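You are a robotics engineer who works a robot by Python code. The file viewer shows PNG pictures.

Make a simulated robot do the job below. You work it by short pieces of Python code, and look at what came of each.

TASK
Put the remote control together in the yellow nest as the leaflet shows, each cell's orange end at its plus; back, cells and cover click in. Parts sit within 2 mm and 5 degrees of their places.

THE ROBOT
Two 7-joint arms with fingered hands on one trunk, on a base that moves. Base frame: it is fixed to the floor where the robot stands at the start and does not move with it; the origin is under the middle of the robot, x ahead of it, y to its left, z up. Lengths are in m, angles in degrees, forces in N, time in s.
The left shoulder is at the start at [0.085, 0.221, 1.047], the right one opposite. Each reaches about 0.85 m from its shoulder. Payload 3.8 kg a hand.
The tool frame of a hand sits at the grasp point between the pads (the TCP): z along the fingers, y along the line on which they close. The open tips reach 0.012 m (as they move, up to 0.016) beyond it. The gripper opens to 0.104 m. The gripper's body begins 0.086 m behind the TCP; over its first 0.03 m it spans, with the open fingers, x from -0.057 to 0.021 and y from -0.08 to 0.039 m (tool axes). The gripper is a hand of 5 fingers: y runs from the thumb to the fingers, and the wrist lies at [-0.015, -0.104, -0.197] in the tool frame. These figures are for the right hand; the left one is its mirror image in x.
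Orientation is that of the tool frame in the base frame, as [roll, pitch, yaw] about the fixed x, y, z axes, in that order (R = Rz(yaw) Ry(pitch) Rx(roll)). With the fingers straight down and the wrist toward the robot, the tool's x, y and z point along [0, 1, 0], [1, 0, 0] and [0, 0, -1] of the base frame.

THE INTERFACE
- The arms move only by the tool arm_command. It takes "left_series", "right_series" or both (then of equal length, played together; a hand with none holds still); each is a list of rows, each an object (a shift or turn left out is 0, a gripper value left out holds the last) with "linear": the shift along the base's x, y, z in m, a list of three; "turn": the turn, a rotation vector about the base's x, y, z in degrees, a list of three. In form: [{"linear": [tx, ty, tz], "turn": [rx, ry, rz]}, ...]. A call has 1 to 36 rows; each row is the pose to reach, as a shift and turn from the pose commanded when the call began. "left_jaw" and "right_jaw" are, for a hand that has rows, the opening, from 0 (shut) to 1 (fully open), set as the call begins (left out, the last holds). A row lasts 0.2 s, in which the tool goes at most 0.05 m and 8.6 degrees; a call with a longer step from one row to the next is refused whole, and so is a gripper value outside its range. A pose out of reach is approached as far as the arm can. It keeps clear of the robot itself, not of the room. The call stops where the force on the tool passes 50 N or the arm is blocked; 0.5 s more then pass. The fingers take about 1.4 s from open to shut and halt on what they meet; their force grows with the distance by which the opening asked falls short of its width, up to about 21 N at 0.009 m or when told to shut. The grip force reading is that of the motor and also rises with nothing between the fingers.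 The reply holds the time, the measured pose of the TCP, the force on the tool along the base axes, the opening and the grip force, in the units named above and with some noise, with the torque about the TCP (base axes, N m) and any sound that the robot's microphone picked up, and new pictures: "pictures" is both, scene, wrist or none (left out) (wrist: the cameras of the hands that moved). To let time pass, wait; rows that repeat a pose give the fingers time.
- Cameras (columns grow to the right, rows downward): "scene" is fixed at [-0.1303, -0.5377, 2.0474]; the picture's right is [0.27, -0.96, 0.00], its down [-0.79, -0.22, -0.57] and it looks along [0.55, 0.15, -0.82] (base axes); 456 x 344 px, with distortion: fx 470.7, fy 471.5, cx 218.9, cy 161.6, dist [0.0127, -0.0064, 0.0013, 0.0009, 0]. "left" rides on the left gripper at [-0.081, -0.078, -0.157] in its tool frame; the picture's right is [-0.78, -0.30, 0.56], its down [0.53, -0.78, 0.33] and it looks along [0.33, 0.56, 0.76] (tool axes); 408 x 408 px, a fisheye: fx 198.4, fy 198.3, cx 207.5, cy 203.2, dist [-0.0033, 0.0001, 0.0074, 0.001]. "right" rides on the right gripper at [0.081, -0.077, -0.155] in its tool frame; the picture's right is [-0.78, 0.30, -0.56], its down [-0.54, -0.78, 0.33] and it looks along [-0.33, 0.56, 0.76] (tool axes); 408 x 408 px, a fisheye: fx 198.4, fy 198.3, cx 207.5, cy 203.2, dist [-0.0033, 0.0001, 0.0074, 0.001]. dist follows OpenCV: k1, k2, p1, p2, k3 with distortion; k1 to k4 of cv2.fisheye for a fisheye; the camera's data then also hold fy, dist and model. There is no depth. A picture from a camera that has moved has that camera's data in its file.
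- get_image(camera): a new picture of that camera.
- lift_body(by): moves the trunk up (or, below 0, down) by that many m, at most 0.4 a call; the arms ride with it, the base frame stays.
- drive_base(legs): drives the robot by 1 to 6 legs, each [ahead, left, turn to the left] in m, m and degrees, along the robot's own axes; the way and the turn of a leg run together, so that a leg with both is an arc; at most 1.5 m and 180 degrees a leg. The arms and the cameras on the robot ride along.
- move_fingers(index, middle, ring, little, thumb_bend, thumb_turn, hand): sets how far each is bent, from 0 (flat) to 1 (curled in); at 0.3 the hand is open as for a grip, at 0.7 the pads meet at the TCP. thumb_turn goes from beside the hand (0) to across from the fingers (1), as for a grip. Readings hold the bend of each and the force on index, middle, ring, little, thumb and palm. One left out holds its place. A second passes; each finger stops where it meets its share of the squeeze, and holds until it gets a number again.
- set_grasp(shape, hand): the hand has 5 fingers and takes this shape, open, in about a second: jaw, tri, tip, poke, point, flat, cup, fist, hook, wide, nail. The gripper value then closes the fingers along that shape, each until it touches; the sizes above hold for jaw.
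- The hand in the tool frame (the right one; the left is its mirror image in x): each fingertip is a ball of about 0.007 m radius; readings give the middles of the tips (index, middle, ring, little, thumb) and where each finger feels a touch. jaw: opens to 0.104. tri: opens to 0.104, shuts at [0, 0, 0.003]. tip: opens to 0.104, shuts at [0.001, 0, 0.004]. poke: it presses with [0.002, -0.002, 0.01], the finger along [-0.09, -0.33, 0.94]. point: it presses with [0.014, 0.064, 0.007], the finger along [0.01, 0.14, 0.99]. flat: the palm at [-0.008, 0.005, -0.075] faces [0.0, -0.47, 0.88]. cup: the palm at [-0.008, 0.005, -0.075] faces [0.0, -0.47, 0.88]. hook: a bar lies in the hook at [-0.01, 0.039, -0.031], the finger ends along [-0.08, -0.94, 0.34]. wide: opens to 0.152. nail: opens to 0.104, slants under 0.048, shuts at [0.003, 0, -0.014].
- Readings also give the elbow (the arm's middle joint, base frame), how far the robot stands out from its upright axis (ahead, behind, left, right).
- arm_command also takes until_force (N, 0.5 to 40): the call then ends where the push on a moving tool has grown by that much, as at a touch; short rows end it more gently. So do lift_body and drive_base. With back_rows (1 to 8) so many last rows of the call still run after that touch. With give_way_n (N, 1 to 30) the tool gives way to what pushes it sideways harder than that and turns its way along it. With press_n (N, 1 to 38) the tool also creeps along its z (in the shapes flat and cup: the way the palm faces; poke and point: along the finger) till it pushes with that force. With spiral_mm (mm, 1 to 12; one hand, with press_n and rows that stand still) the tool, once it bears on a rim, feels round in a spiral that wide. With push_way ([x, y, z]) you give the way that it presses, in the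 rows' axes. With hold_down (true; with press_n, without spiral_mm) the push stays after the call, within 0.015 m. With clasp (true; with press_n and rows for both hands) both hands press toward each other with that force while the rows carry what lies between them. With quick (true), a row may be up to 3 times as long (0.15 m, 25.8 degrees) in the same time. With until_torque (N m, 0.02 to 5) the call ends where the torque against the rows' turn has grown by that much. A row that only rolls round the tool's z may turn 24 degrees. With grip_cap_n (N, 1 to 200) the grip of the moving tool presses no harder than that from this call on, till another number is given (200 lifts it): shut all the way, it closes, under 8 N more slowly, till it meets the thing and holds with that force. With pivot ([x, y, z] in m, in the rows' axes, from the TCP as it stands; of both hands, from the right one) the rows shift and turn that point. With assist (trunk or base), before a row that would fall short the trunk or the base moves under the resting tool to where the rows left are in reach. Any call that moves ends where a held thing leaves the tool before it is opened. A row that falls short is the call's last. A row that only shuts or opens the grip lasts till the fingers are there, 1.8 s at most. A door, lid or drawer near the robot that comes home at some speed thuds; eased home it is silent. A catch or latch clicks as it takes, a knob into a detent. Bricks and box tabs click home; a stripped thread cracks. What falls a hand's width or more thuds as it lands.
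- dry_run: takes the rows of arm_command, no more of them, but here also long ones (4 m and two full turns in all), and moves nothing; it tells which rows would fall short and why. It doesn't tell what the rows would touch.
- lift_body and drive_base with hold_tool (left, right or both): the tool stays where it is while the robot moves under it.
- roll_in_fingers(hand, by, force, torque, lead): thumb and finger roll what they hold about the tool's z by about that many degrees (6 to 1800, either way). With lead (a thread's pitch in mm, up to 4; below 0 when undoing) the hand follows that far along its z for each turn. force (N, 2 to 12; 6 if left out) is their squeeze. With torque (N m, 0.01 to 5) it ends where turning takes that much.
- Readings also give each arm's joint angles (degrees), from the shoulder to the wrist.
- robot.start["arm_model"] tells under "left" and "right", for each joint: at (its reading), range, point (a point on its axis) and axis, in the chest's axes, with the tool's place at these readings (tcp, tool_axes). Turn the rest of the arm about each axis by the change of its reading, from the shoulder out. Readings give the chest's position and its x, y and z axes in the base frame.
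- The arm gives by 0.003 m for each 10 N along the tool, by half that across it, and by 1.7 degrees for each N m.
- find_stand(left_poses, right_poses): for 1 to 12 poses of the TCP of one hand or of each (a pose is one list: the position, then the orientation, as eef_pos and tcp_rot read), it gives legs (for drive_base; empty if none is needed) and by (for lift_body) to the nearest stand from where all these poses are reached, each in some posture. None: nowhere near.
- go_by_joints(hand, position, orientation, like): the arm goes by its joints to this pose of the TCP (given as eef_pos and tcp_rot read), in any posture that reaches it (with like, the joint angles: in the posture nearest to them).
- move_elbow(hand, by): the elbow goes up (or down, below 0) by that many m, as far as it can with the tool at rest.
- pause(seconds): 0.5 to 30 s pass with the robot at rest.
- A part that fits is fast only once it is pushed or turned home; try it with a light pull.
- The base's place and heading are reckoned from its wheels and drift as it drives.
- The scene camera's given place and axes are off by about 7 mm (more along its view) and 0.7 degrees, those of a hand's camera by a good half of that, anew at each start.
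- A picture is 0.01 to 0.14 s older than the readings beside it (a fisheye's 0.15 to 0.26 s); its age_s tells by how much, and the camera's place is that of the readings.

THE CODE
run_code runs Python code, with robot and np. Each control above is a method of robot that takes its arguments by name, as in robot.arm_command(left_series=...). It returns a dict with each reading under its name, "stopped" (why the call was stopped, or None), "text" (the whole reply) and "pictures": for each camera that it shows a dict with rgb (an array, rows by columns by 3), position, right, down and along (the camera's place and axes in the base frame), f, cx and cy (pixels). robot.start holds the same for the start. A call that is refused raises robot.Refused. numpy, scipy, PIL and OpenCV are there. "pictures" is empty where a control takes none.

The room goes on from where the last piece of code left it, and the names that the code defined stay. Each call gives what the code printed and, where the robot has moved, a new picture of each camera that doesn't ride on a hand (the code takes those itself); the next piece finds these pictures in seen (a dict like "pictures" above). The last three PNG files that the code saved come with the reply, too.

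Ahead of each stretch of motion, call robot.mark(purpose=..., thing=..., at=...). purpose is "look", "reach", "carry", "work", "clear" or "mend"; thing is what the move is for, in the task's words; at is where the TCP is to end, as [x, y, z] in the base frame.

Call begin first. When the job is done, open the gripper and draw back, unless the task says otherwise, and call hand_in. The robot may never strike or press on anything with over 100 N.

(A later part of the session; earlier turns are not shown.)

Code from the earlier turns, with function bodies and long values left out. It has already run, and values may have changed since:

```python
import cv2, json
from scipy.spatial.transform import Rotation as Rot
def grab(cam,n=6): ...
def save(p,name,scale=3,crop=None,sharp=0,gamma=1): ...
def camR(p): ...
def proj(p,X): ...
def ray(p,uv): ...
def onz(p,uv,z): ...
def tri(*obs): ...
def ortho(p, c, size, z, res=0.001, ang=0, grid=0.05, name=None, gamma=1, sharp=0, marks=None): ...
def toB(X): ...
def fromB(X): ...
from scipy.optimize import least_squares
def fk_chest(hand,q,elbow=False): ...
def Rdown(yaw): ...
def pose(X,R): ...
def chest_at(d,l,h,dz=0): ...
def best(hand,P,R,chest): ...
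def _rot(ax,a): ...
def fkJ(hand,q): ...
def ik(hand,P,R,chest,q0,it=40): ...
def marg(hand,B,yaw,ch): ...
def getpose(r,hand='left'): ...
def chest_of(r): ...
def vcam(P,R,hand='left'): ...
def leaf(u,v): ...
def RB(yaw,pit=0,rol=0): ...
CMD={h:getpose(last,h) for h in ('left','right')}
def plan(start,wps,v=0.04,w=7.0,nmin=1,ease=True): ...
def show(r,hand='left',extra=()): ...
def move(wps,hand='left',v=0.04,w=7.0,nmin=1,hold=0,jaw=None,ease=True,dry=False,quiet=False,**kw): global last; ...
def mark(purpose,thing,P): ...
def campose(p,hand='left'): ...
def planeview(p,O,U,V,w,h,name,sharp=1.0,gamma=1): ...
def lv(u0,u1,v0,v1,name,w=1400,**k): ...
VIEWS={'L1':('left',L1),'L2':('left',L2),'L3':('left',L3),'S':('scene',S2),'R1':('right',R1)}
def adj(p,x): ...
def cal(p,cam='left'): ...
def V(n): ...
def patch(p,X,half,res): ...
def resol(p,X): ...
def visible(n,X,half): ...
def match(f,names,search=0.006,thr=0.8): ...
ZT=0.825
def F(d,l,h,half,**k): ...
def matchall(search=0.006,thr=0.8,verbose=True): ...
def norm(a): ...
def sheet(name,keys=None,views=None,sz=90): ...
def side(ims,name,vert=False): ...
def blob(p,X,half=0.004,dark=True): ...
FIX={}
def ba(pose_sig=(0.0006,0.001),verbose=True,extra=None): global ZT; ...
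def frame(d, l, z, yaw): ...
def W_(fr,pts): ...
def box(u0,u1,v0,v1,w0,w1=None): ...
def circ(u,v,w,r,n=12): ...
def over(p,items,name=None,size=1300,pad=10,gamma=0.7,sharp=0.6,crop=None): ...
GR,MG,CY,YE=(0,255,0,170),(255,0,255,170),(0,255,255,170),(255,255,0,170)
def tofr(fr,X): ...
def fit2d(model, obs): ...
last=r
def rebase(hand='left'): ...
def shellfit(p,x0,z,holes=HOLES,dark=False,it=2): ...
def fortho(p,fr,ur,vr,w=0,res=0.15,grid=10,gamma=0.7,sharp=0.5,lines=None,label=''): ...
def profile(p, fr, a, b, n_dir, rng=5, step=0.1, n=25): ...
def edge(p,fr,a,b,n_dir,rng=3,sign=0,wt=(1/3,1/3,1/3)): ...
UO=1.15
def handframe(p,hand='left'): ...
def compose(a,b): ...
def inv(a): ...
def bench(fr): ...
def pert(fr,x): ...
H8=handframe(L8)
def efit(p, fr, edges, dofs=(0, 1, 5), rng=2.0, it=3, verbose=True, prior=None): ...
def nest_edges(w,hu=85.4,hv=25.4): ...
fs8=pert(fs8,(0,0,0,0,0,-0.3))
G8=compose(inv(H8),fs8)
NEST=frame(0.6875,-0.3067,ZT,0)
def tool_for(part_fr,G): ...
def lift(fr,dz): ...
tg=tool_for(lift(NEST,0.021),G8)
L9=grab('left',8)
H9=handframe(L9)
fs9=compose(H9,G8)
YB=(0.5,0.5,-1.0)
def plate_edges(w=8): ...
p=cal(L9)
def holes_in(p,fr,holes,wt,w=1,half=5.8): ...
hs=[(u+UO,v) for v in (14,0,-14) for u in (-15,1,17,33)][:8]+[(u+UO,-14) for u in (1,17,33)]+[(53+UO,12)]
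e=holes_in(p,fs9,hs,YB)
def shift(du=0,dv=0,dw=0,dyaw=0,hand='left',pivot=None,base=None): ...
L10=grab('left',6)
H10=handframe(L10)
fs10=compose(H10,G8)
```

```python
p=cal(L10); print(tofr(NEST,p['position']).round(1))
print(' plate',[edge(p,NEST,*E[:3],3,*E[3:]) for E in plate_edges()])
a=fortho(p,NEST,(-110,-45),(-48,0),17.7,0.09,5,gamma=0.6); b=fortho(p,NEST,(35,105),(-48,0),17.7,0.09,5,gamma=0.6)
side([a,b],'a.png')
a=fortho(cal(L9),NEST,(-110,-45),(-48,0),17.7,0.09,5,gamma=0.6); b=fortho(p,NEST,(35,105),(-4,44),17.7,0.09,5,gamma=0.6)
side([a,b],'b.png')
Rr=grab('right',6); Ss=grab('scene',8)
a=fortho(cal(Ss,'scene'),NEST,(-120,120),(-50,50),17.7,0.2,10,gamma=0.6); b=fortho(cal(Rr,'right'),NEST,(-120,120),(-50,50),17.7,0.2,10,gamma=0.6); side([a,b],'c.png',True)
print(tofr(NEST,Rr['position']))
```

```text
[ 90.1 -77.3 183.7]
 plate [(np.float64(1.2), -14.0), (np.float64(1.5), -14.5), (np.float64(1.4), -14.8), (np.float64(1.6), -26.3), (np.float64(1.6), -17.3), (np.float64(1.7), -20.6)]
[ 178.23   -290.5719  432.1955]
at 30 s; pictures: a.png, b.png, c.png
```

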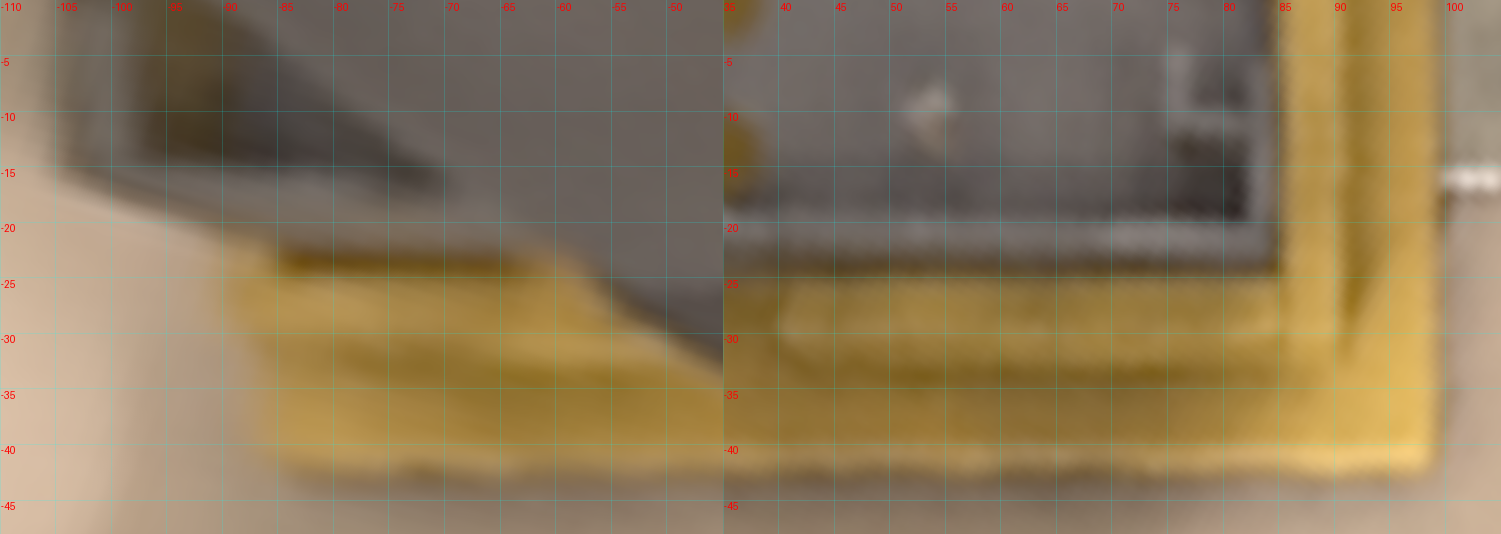

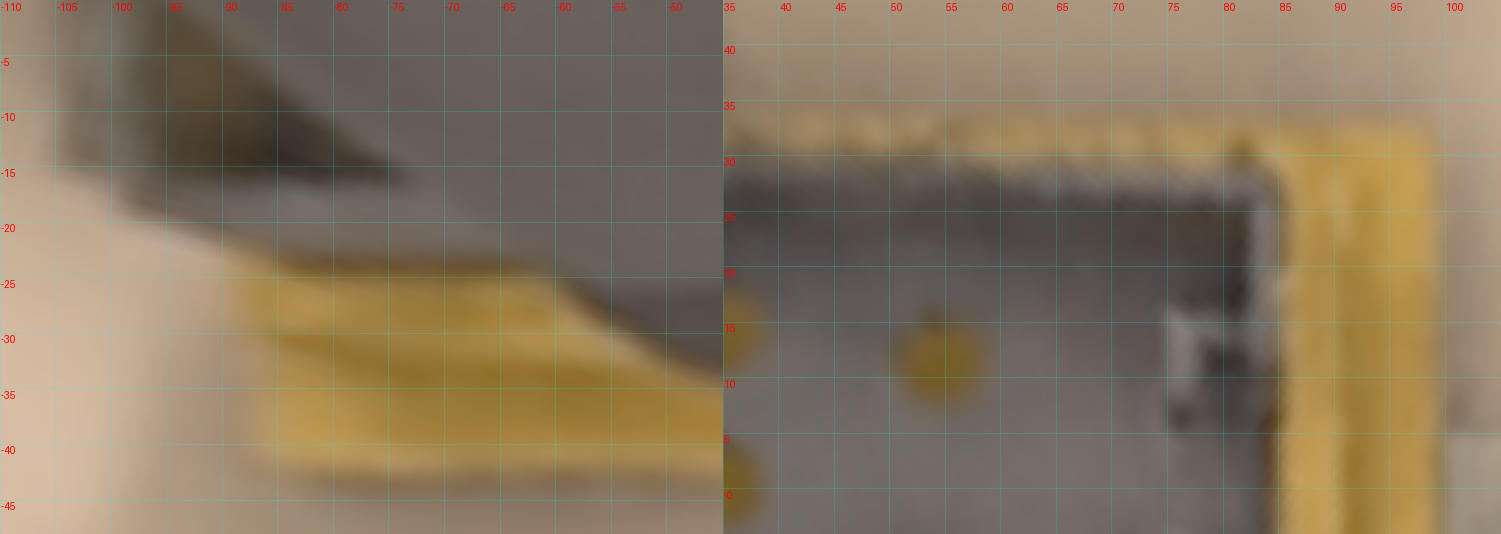

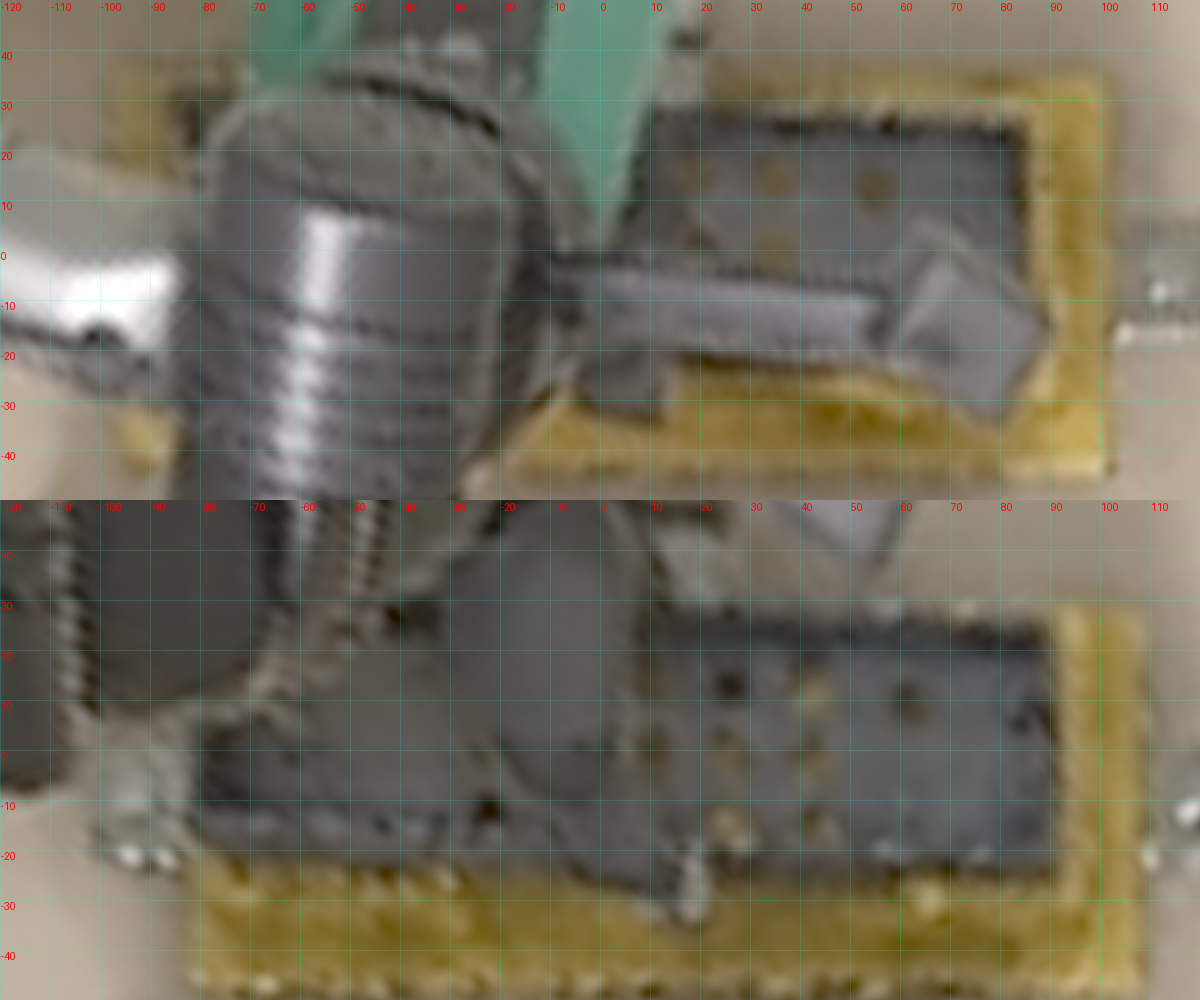

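```python
print(rebase()); pv=W_(NEST,(80,0,0))
r=move([shift(0,-0.4,0.3,0.6,pivot=pv),shift(0,-0.4,0,0.6,pivot=pv),shift(0,-0.4,-7,0.6,pivot=pv)],v=0.0012,w=0.4,ease=False,until_force=3)
L11=grab('left',6); H11=handframe(L11); fs11=compose(H11,G8); print(bench(fs11))
p=cal(L11); fortho(p,NEST,(-110,105),(-48,44),17.7,0.15,5,gamma=0.6).save('a.png')
```

```text
[ 0.6911 -0.3193  0.8486]
t 31.4 left B [ 0.69   -0.3185  0.8461] rol/pit/yaw [-0.1  0.2 -1.2] F [1.8, -1.1, -0.2] w 0.0435 gf 8.6 ff [5.2, 3.3, 1.4, 0.1, 8.5, 0.0] q [120.7, 4.8, -90.1, 99.6, 65.0, -100.4, 105.9] elb [0.6725 0.0187 1.042 ] stopped: stopped in row 6 (left hand): the force on the tool changed by as much as was asked; the commanded pose now lies on the row's line, as far along as the tool got
   >> left_touch: [[-0.0055, 0.024, 0.0036], [0.0108, 0.0229, 0.0044], [0.0279, 0.0232, 0.0003], -, [0.0004, -0.0263, 0.002]]
   >> left joints allow a turn about the tool's z of: [200.0, -80.0]
   >> stopped in row 6 (left hand): the force on the tool changed by as much as was asked; the commanded pose now lies on the row's line, as far along as the tool got
(array([ 0.6877, -0.3067,  0.8349]), 'tilt about u,v; yaw', array([ 0.27, -0.02,  0.21]))
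at 31 s; pictures: scene, a.png
```

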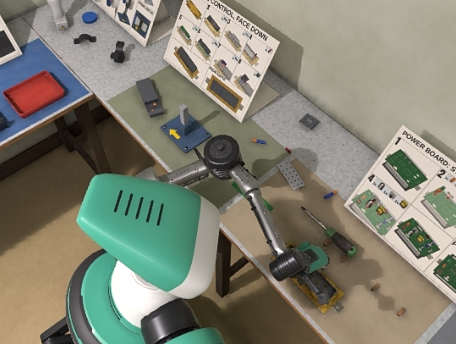

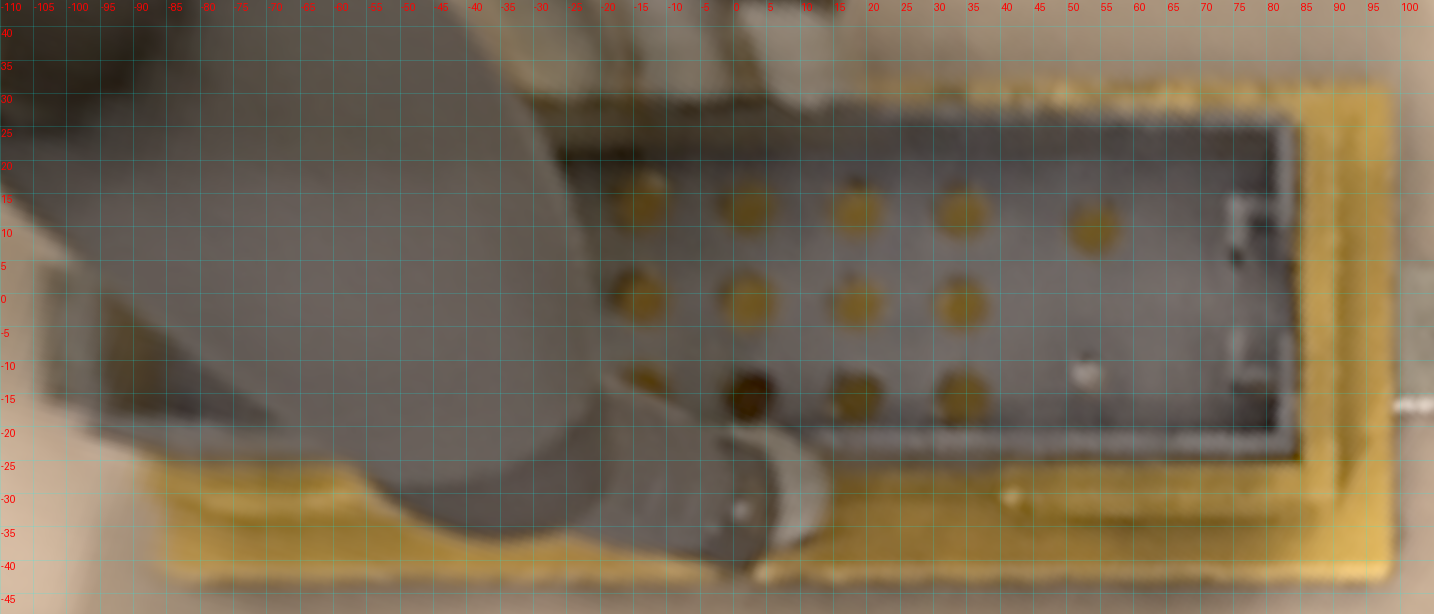

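```python
print(rebase())
r=move([shift(0.8,0.7,0)],nmin=3,hold=5,ease=False,press_n=3)
L12=grab('left',6); H12=handframe(L12); fs12=compose(H12,G8); print(bench(fs12))
p=cal(L12); fortho(p,NEST,(-110,105),(-48,44),17.7,0.15,5,gamma=0.6).save('a.png')
```

```text
[ 0.6897 -0.3183  0.8463]
t 33.2 left B [ 0.6901 -0.3185  0.8458] rol/pit/yaw [-0.1  0.2 -1.1] F [0.1, -0.7, 3.1] w 0.0435 gf 8.6 ff [5.0, 3.2, 1.0, 0.0, 8.8, 0.0] q [120.6, 4.7, -90.2, 99.5, 65.0, -100.4, 106.0] elb [0.668  0.0155 1.0438] stopped: None
   >> left_touch: [[-0.0059, 0.0241, 0.0044], [0.0114, 0.0229, 0.0039], [0.0263, 0.0232, 0.0002], -, [0.0001, -0.026, 0.0033]]
   >> left joints allow a turn about the tool's z of: [200.0, -80.0]
(array([ 0.6878, -0.3067,  0.8345]), 'tilt about u,v; yaw', array([ 0.3 , -0.01,  0.25]))
at 33 s; pictures: scene, a.png
```

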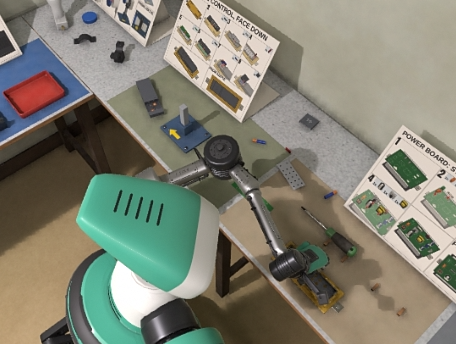

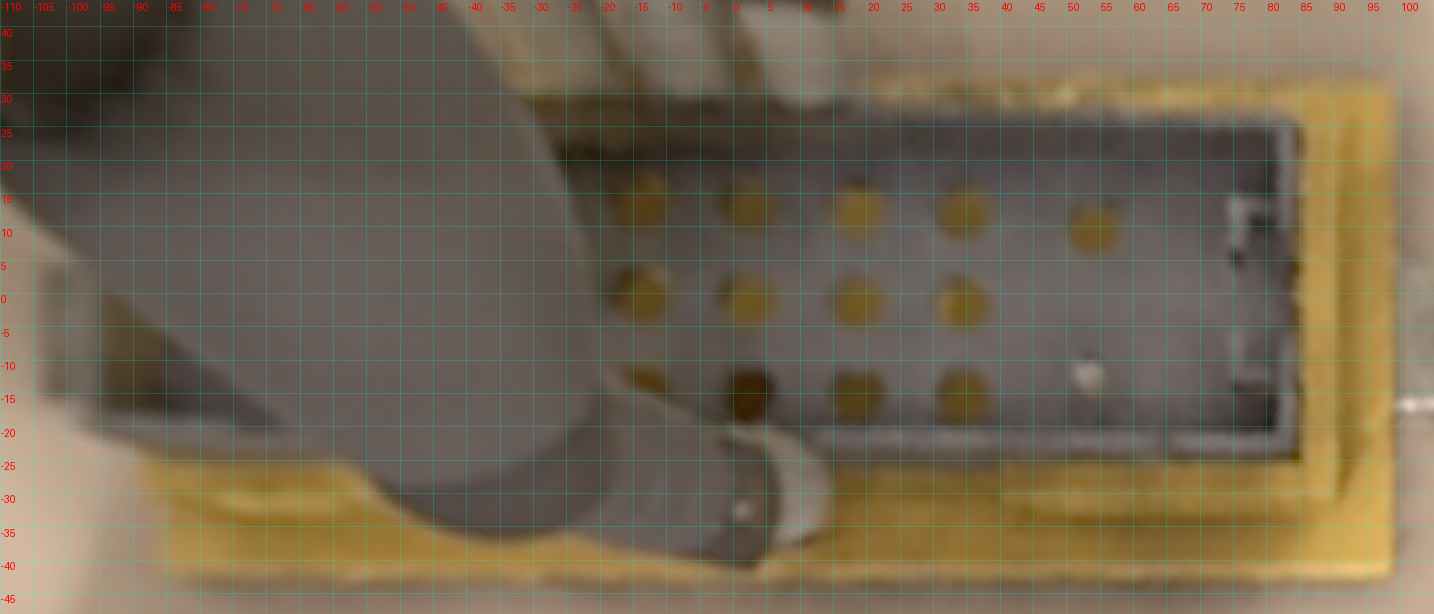

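```python
print(rebase())
r=move([shift(1.8,0.2,0)],nmin=3,hold=7,ease=False,press_n=3)
L12=grab('left',6); H12=handframe(L12); fs12=compose(H12,G8); print(bench(fs12))
p=cal(L12); fortho(p,NEST,(-110,105),(-48,44),17.7,0.15,5,gamma=0.6).save('a.png')
```

```text
[ 0.6897 -0.3183  0.8459]
t 35.4 left B [ 0.6896 -0.3205  0.8422] rol/pit/yaw [-0.1  0.2 -1.1] F [2.1, 2.8, 2.2] w 0.0433 gf 9.2 ff [5.2, 3.1, 0.8, 0.1, 8.7, 0.0] q [120.2, 4.4, -90.4, 99.2, 64.6, -100.2, 106.0] elb [0.6695 0.0149 1.0403] stopped: None
   >> left_touch: [[-0.0052, 0.0241, 0.0038], [0.0108, 0.0228, 0.004], [0.0271, 0.0236, 0.0005], -, [0.0001, -0.0267, 0.0034]]
   >> left joints allow a turn about the tool's z of: [200.0, -80.0]
(array([ 0.6871, -0.3067,  0.8316]), 'tilt about u,v; yaw', array([ 0.18, -0.06,  0.29]))
at 35 s; pictures: scene, a.png
```

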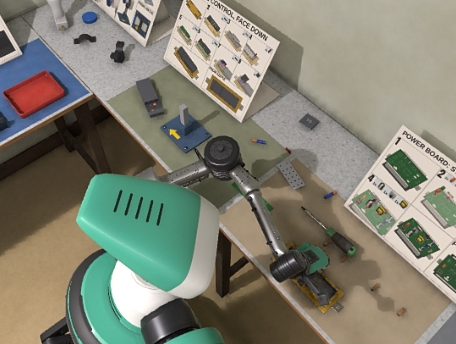

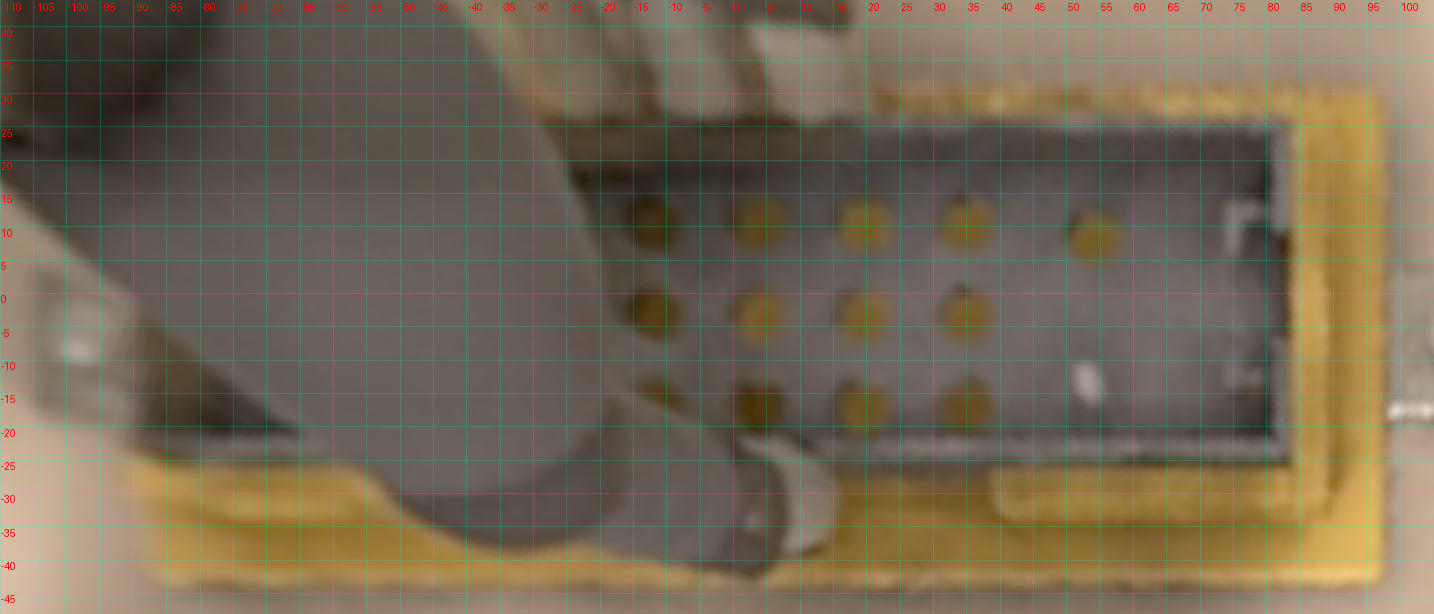

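```python
ZS=0.8316; SHELL=frame(0.6875,-0.3067,ZS,0)
DOTS=[(54.15,-12),(54.15,12)]+[(u+UO,v) for u in (33,17,1,-15,-31) for v in (-14,0,14)]
ob=[toB(FIX['dot%d'%i]['X']) for i in range(17)]
xm,e=fit2d(DOTS,ob) ; 
def fit2d(model,obs,y0=0.0):
    model=np.array(model,float); obs=np.array(obs)[:,:2]
    def f(x):
        fr=frame(x[0],x[1],0,x[2]); Y=np.array([toB(q)[:2] for q in W_(fr,np.c_[model,np.zeros(len(model))])]); return ((Y-obs)*1000).ravel()
    s=least_squares(f,[obs[:,0].mean(),obs[:,1].mean(),y0]); return s.x,np.round(s.fun,1)
xm,e=fit2d(DOTS,ob,166); print(xm,e)
fm=frame(xm[0],xm[1],0.8275,xm[2])
side([fortho(V(n),fm,(-50,75),(-30,30),0,0.1,5) for n in ('L3','L4')],'a.png',True)
for n in ('L3','L4'):
    p=V(n); print(n,tofr(fm,p['position']).round(),[edge(p,fm,*E[:3],4,-1,(0,0,1)) for E in [((-30,22,0),(30,22,0),(0,1,0)),((-30,-22,0),(30,-22,0),(0,-1,0)),((-40,-15,0),(-40,15,0),(-1,0,0)),((63,-15,0),(63,15,0),(1,0,0))]])
fw=frame(0.948,0.0225,ZT,0)
side([fortho(p,fw,(-25,25),(-15,15),0,0.07,5,label=str(tofr(fw,p['position']).round())) for p in (V('L3'),V('L4'))],'b.png')
ch=chest_of(last); q0=last['left_joint angles']
for B,yaw in [((0.888,-0.048,0.833),-194),((0.888,-0.048,0.88),-194),((0.888,-0.048,0.833),-14),((0.6875,-0.32,0.85),-180)]:
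    q,e,m=ik('left',fromB(B),RB(yaw),ch,[100,20,-80,60,110,-90,-100] if yaw<-90 else q0); print(B,yaw,q.round(),round(e,1),round(m))
```

```text
[  0.8851  -0.0605 166.0989] [ 0.1  0.1 -0.1  0.  -0.  -0.1  0.1 -0.  -0.1  0.  -0.1 -0.  -0.   0.   0.   0.1 -0.1  0.   0.  -0.   0.  -0.  -0.1  0.  -0.   0.   0.  -0.   0.  -0.   0.
 -0.   0.  -0. ]
L3 [ 76.  10. 253.] [(np.float64(-0.7), -35.5), (np.float64(-0.7), -53.8), (np.float64(-0.4), -25.5), (np.float64(1.0), -21.8)]
L4 [-80. -68. 199.] [(np.float64(-1.2), -29.5), (np.float64(-0.7), -63.0), (np.float64(-0.1), -43.0), (np.float64(1.3), -13.4)]
(0.888, -0.048, 0.833) -194 [ 115.    4. -102.   11.  109. -129. -169.] 0.4 -14
(0.888, -0.048, 0.88) -194 [ 118.   -3. -101.   -2.  104. -130. -176.] 23.3 -15
(0.888, -0.048, 0.833) -14 [117.  58. -92. 108.  65. -70.  56.] 0.0 36
(0.6875, -0.32, 0.85) -180 [ 121.   -8.  -99.   47.  141. -103. -107.] 0.0 12
at 35 s; pictures: a.png, b.png
```

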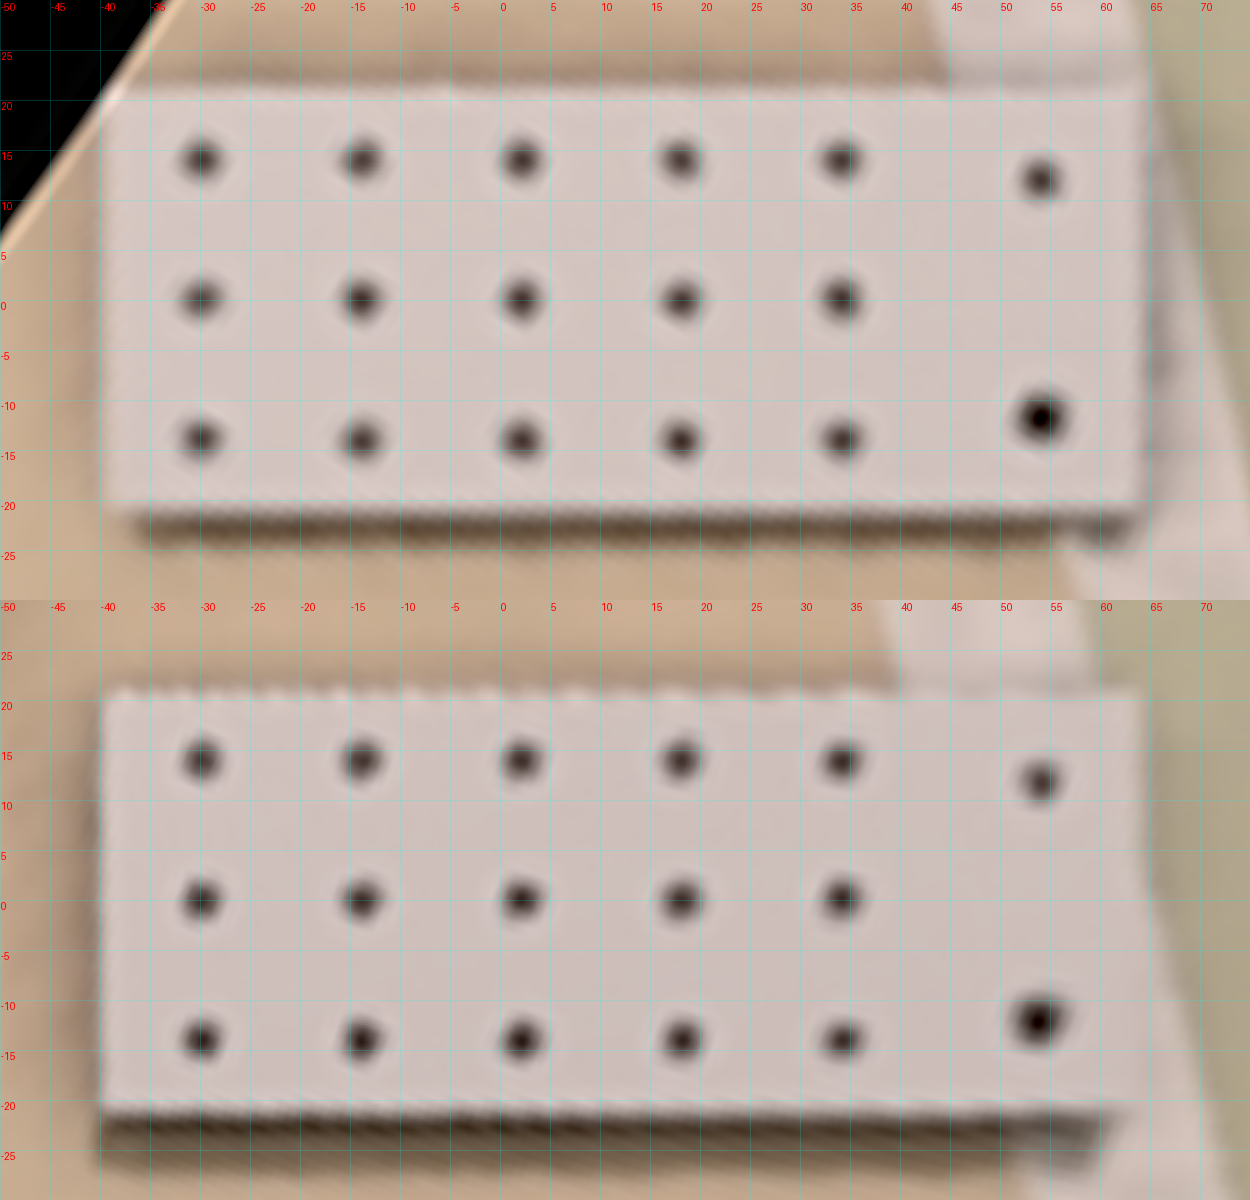

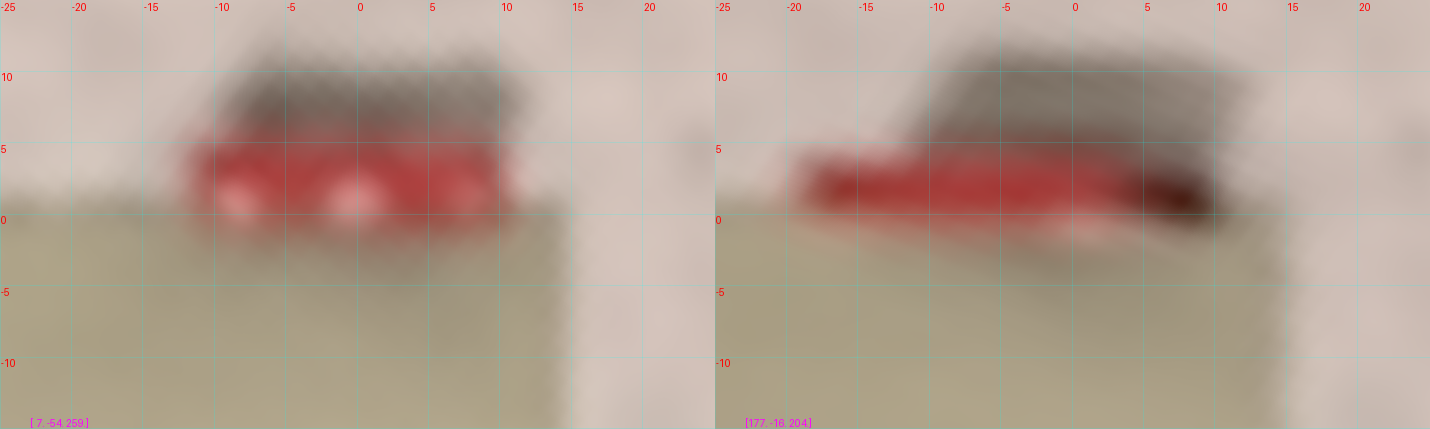

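```python
C0,A0=chest_of(last)
def chest_dz(dz):  # rough, from the two heights seen
    k=dz/0.05; fwd=Rot.from_euler('z',-50.4,degrees=True).as_matrix()
    return C0+fwd@np.array([-0.022*k,0,0.057*k]),Rot.from_rotvec(fwd[:,1]*np.radians(-4.8*k)).as_matrix()@A0
def tiltv(R,a):  # positive: right end (+u) goes down
    return Rot.from_rotvec(fromB((1,0,0))*np.radians(a)).as_matrix()@R
print(toB(tiltv(np.eye(3),8)@fromB((0,-1,0))))
for dz in (0,0.05,0.1):
    ch=chest_dz(dz)
    for B,R in [((0.6875,-0.30,0.852),tiltv(RB(-180),8)),((0.6875,-0.30,0.88),tiltv(RB(-180),8)),((0.6875,-0.30,0.852),RB(-180)),((0.6875,-0.30,0.89),RB(-180)),((0.6875,-0.30,0.852),RB(0)),((0.748,-0.03,0.835),RB(0)),((0.748,-0.03,0.835),RB(-90)),((1.09,0.066,0.835),RB(6))]:
        q,e,m=ik('left',fromB(B),R,ch,[110,0,-90,60,120,-100,-100] if R[:2,1]@fromB((1,0))<-0.5 else q0); print(dz,B,q.round(),round(e,1),round(m))
```

```text
[ 0.     -0.9903 -0.1392]
0 (0.6875, -0.3, 0.852) [ 123.  -10. -105.   43.  144. -108. -106.] 0.0 7
0 (0.6875, -0.3, 0.88) [ 126.  -11. -105.   41.  146. -111. -105.] 0.0 4
0 (0.6875, -0.3, 0.852) [ 123.   -2. -100.   54.  142. -101. -106.] 0.0 14
0 (0.6875, -0.3, 0.89) [ 126.   -3.  -99.   52.  144. -104. -105.] 0.0 11
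0 (0.6875, -0.3, 0.852) [ 139.    6. -104.  103.   81.  -87.  112.] 0.0 28
0 (0.748, -0.03, 0.835) [123.  67. -95. 138.  62. -89.  86.] 0.0 6
0 (0.748, -0.03, 0.835) [114.  75. -87. 117. 115. -64. -36.] 0.0 27
0 (1.09, 0.066, 0.835) [112.  37. -86.  46.  68. -64.  34.] 0.0 44
0.05 (0.6875, -0.3, 0.852) [ 110.  -16. -107.   31.  138. -109. -113.] 0.0 6
0.05 (0.6875, -0.3, 0.88) [ 113.  -16. -106.   31.  140. -111. -112.] 0.0 4
0.05 (0.6875, -0.3, 0.852) [ 111.   -6. -103.   46.  138. -100. -113.] 0.0 15
0.05 (0.6875, -0.3, 0.89) [ 115.   -6. -103.   45.  141. -102. -112.] 0.0 13
0.05 (0.6875, -0.3, 0.852) [ 126.    4. -108.  100.   73.  -84.  113.] 0.0 27
0.05 (0.748, -0.03, 0.835) [ 116.   64. -104.  134.   53.  -82.   90.] 0.0 10
0.05 (0.748, -0.03, 0.835) [107.  72. -95. 113. 112. -57. -41.] 0.0 31
0.05 (1.09, 0.066, 0.835) [104.  28. -90.  31.  73. -55.  30.] 0.0 29
0.1 (0.6875, -0.3, 0.852) [  96.  -20. -100.   20.  125. -109. -119.] 13.7 3
0.1 (0.6875, -0.3, 0.88) [  99.  -20. -100.   20.  127. -111. -118.] 11.7 3
0.1 (0.6875, -0.3, 0.852) [  97.  -14. -102.   29.  130. -102. -121.] 0.0 9
0.1 (0.6875, -0.3, 0.89) [ 103.  -12. -104.   32.  135. -103. -119.] 0.0 11
0.1 (0.6875, -0.3, 0.852) [ 109.    4. -108.   95.   61.  -84.  112.] 0.0 27
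0.1 (0.748, -0.03, 0.835) [ 106.   60. -110.  128.   44.  -75.   93.] 0.0 16
0.1 (0.748, -0.03, 0.835) [ 91.  67. -92. 106. 110. -52. -46.] 0.0 38
0.1 (1.09, 0.066, 0.835) [  95.   26. -104.   28.   85.  -45.   32.] 30.7 26
at 35 s; pictures: none, as the robot has not moved
```

```python
print(rebase())
mark('clear','front shell',fromB((0.73,-0.25,0.89)))
r=move([shift(-0.5,0,0.3)],jaw=0.62,hold=1)
r=move([shift(0,0,25),(fromB((0.745,-0.255,0.89)),RB(-2))],v=0.025,hold=1)
L13=grab('left',8); VIEWS['L13']=('left',L13)
p=cal(L13); print(tofr(SHELL,p['position']).round())
side([fortho(p,SHELL,(-100,100),(-42,42),10,0.14,5,gamma=0.6,lines=box(-85,85,-25,25,0)),fortho(p,SHELL,(-100,100),(-42,42),1,0.14,5,gamma=0.6)],'a.png',True)
```

```text
[ 0.6891 -0.3183  0.843 ]
t 37.6 left B [ 0.6899 -0.3197  0.8413] rol/pit/yaw [-0.1  0.2 -1.1] F [0.0, 0.2, 0.1] w 0.0653 gf 0.1 ff [0.0, 0.0, 0.0, 0.0, 0.0, 0.0] q [120.1, 4.4, -90.5, 99.0, 64.5, -100.1, 106.0] elb [0.6723 0.017  1.0402] stopped: None
   >> left joints allow a turn about the tool's z of: [200.0, -80.0]
t 39.4 left B [ 0.7442 -0.2567  0.8863] rol/pit/yaw [-0.2  0.3 -1.7] F [0.8, -0.1, 0.4] w 0.0657 gf 0.1 ff [0.1, 0.1, 0.0, 0.1, 0.0, 0.0] q [122.3, 18.4, -86.3, 104.1, 66.1, -99.7, 95.7] elb [0.6795 0.0856 1.0523] stopped: None
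   >> left joints allow a turn about the tool's z of: [180.0, -110.0]
[ 28. -24. 214.]
at 39 s; pictures: scene, a.png
```

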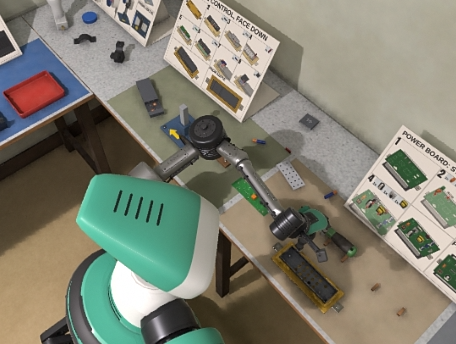

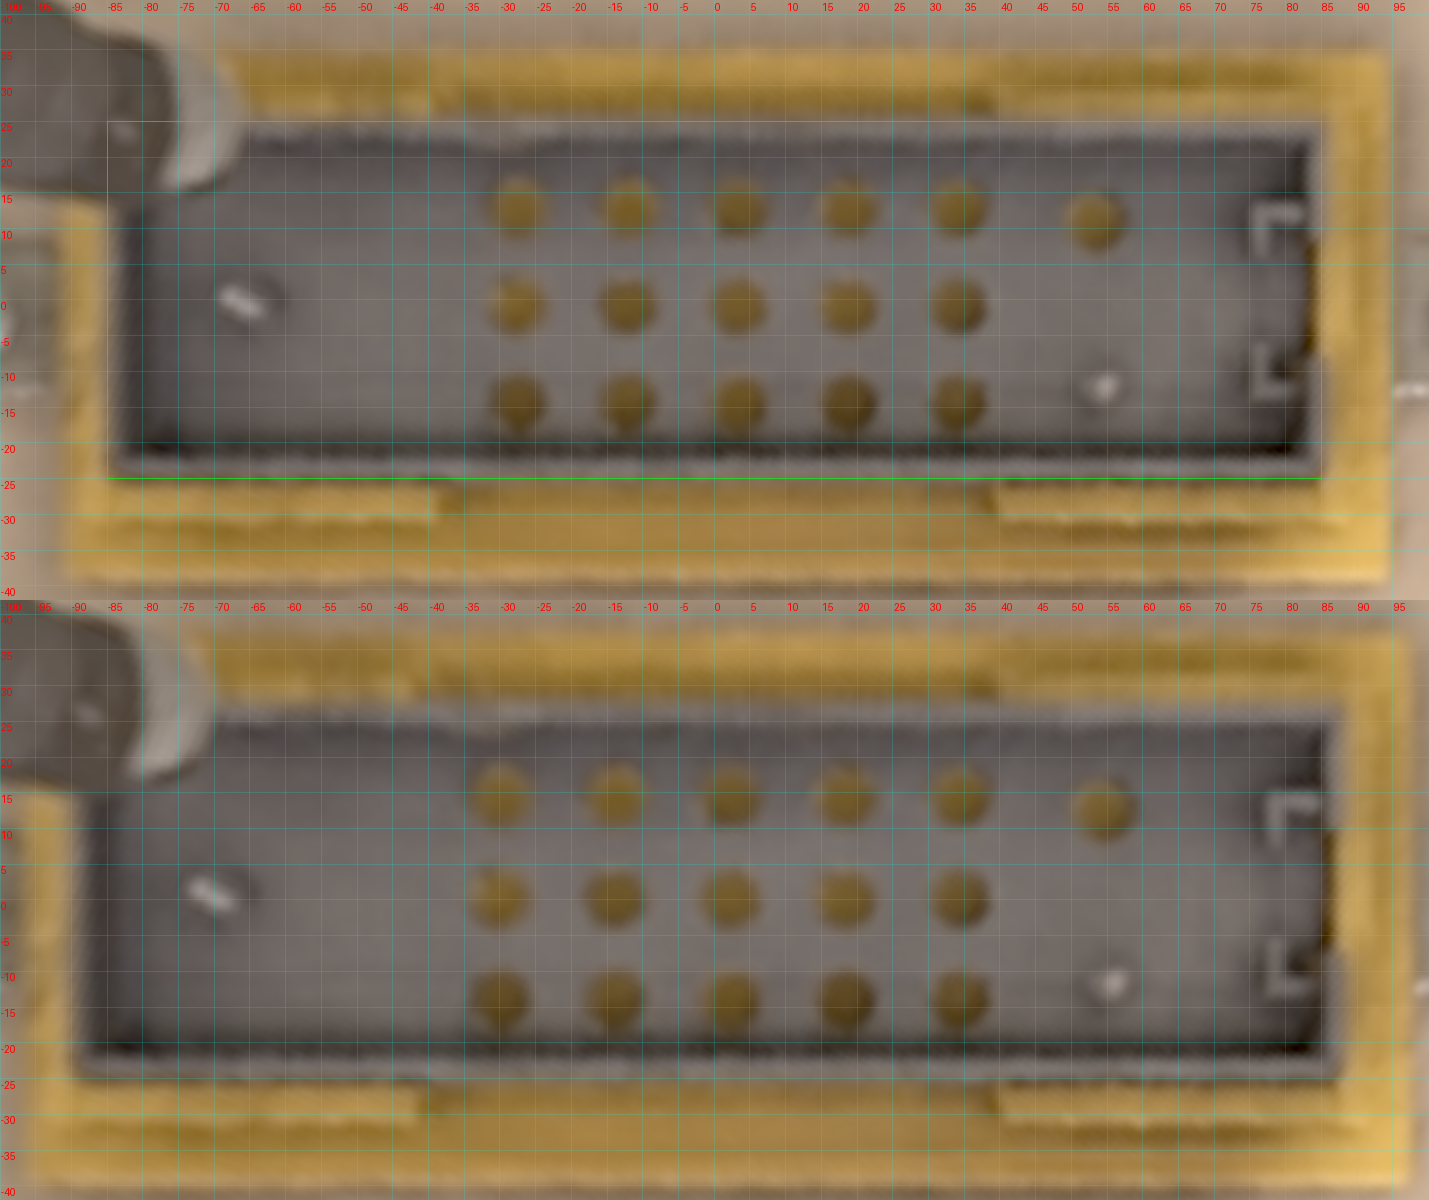

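```python
print(rebase())
def rollY(R,a): return R@Rot.from_euler('y',a,degrees=True).as_matrix()
Rm=rollY(RB(xm[2]-180),2.5); print(toB(Rm[:,0]),toB(Rm[:,2]))
Pm=W_(fm,(-8,0,0)); Pm[2]=0.862
mark('reach','key mat',np.r_[Pm[:2],0.833])
r=move([(fromB((0.82,-0.14,0.905)),RB(-9)),(Pm+[0,0,0.015]+fromB((-0.006,-0.008,0)),Rm),(Pm,Rm)])
r=robot.set_grasp(shape='tri',hand='left'); last=r; show(r); print(r['left_fingertips'])
L14=grab('left',6); VIEWS['L14']=('left',L14); save(L14,'a.png',3,sharp=0.5,gamma=0.8); print(toB(campose(L14)[0]),toB(Pm))
```

```text
[ 0.744  -0.2572  0.8884]
[0.24   0.9698 0.0436] [ 0.0105  0.0423 -0.999 ]
t 41.4 left B [ 0.8837 -0.0687  0.8624] rol/pit/yaw [  2.3  -0.4 -14. ] F [0.3, 0.2, -0.4] w 0.0657 gf 0.1 ff [0.0, 0.0, 0.0, 0.0, 0.0, 0.1] q [116.3, 53.1, -85.9, 105.8, 65.1, -78.2, 55.1] elb [0.6417 0.2535 1.0112] stopped: None
   >> left joints allow a turn about the tool's z of: [140.0, -130.0]
t 42.3 left B [ 0.8834 -0.069   0.8628] rol/pit/yaw [  2.4  -0.4 -13.9] F [0.4, 0.2, -0.1] w 0.095 gf 0.0 ff [0.0, 0.0, 0.0, 0.0, 0.0, 0.0] q [116.4, 53.1, -85.9, 105.9, 65.1, -78.2, 55.2] elb [0.6417 0.2535 1.0112] stopped: None
[[-0.0078, 0.0572, 0.0023], [0.0091, 0.0581, 0.004], [0.0249, -0.0072, -0.0543], [0.0362, -0.0087, -0.0571], [0.0003, -0.0598, 0.0023]]
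[ 0.8831 -0.0686  0.8637] [ 0.8831 -0.0683  0.862 ]
at 46 s; pictures: scene, a.png
```

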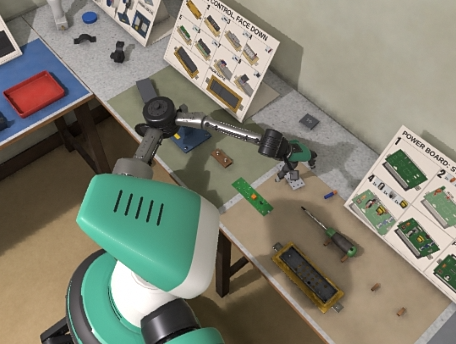

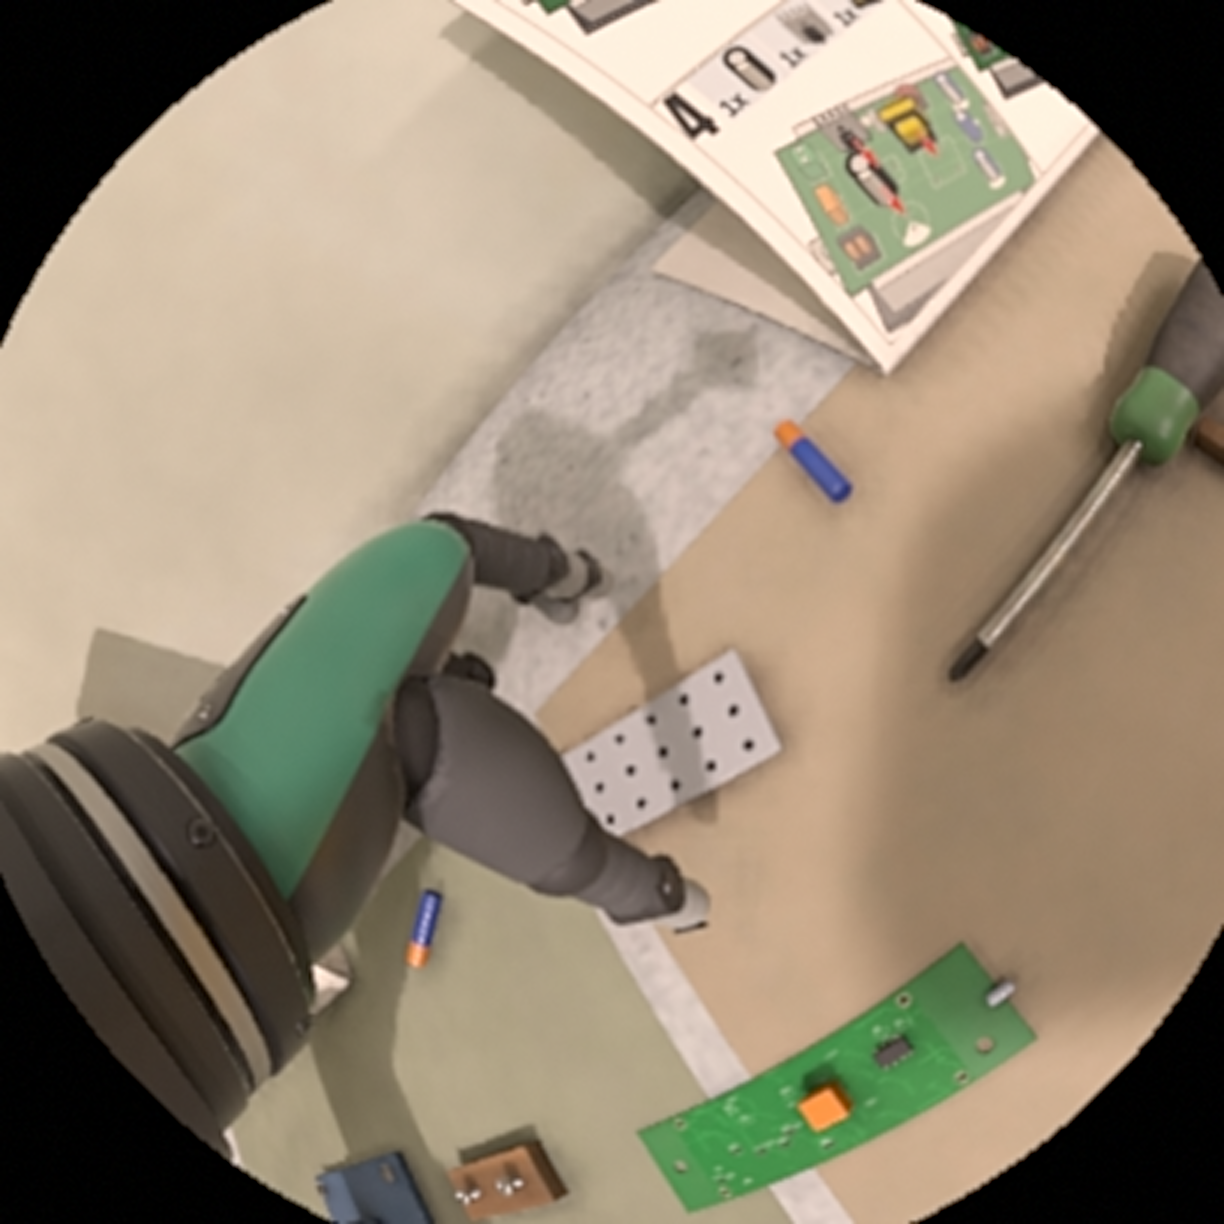

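```python
def dotfit(p,fr,dots,z=None,half=0.004):
    H=[toB(onz(p,blob(p,W_(fr,(u,v,0)),half,True),fr[0][2])) for u,v in dots]
    return fit2d(dots,H,bench(fr)[2][2])
x,e=dotfit(cal(L14),fm,DOTS[5:]); print(x,xm,np.abs(e).max())
fm14=frame(x[0],x[1],0.8275,x[2]); Pg=W_(fm14,(-8,0,0))
rebase()
r=move([(np.r_[Pg[:2],0.846],Rm)],jaw=0.51,v=0.004,ease=False); print(r['left_fingertips'])
r=move([(np.r_[Pg[:2],0.828],Rm)],v=0.004,ease=False,until_force=2.5); print(r['left_fingertips'])
L15=grab('left',4); print(toB(campose(L15)[0])); save(L15,'a.png',8,(140,170,300,320),sharp=0.5,gamma=0.8)
```

```text
[  0.8848  -0.0599 165.9816] [  0.8851  -0.0605 166.0989] 0.4
t 49.8 left B [ 0.885  -0.0668  0.8433] rol/pit/yaw [  2.2  -0.  -14.3] F [0.1, 0.0, 0.1] w 0.054 gf 0.1 ff [0.0, 0.0, 0.0, 0.0, 0.0, 0.0] q [114.8, 54.1, -87.7, 107.0, 63.1, -75.4, 56.2] elb [0.6393 0.2578 1.0116] stopped: None
   >> left joints allow a turn about the tool's z of: [140.0, -140.0]
[[-0.009, 0.0357, 0.0042], [0.0092, 0.0342, 0.0033], [0.0251, -0.0067, -0.0564], [0.0364, -0.0075, -0.0612], [0.0, -0.0343, 0.0035]]
t 51.3 left B [ 0.8839 -0.0685  0.8327] rol/pit/yaw [  2.2   0.1 -14.4] F [-0.2, -0.2, -0.1] w 0.053 gf 0.0 ff [1.0, 0.1, 0.1, 0.0, 0.0, 0.0] q [113.5, 54.2, -88.0, 107.3, 61.8, -74.4, 56.9] elb [0.6403 0.2587 1.0034] stopped: stopped in row 5 (left hand): the force on the tool changed by as much as was asked; the commanded pose now lies on the row's line, as far along as the tool got
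   >> left_touch: [[-0.0133, 0.0343, 0.011], -, -, -, -]
   >> left joints allow a turn about the tool's z of: [140.0, -140.0]
   >> stopped in row 5 (left hand): the force on the tool changed by as much as was asked; the commanded pose now lies on the row's line, as far along as the tool got
[[-0.0085, 0.0336, 0.0042], [0.0082, 0.0327, 0.004], [0.0251, -0.0067, -0.0564], [0.0364, -0.0075, -0.0612], [0.0, -0.0343, 0.0035]]
[ 0.8835 -0.0672  0.8334]
at 51 s; pictures: scene, a.png
```

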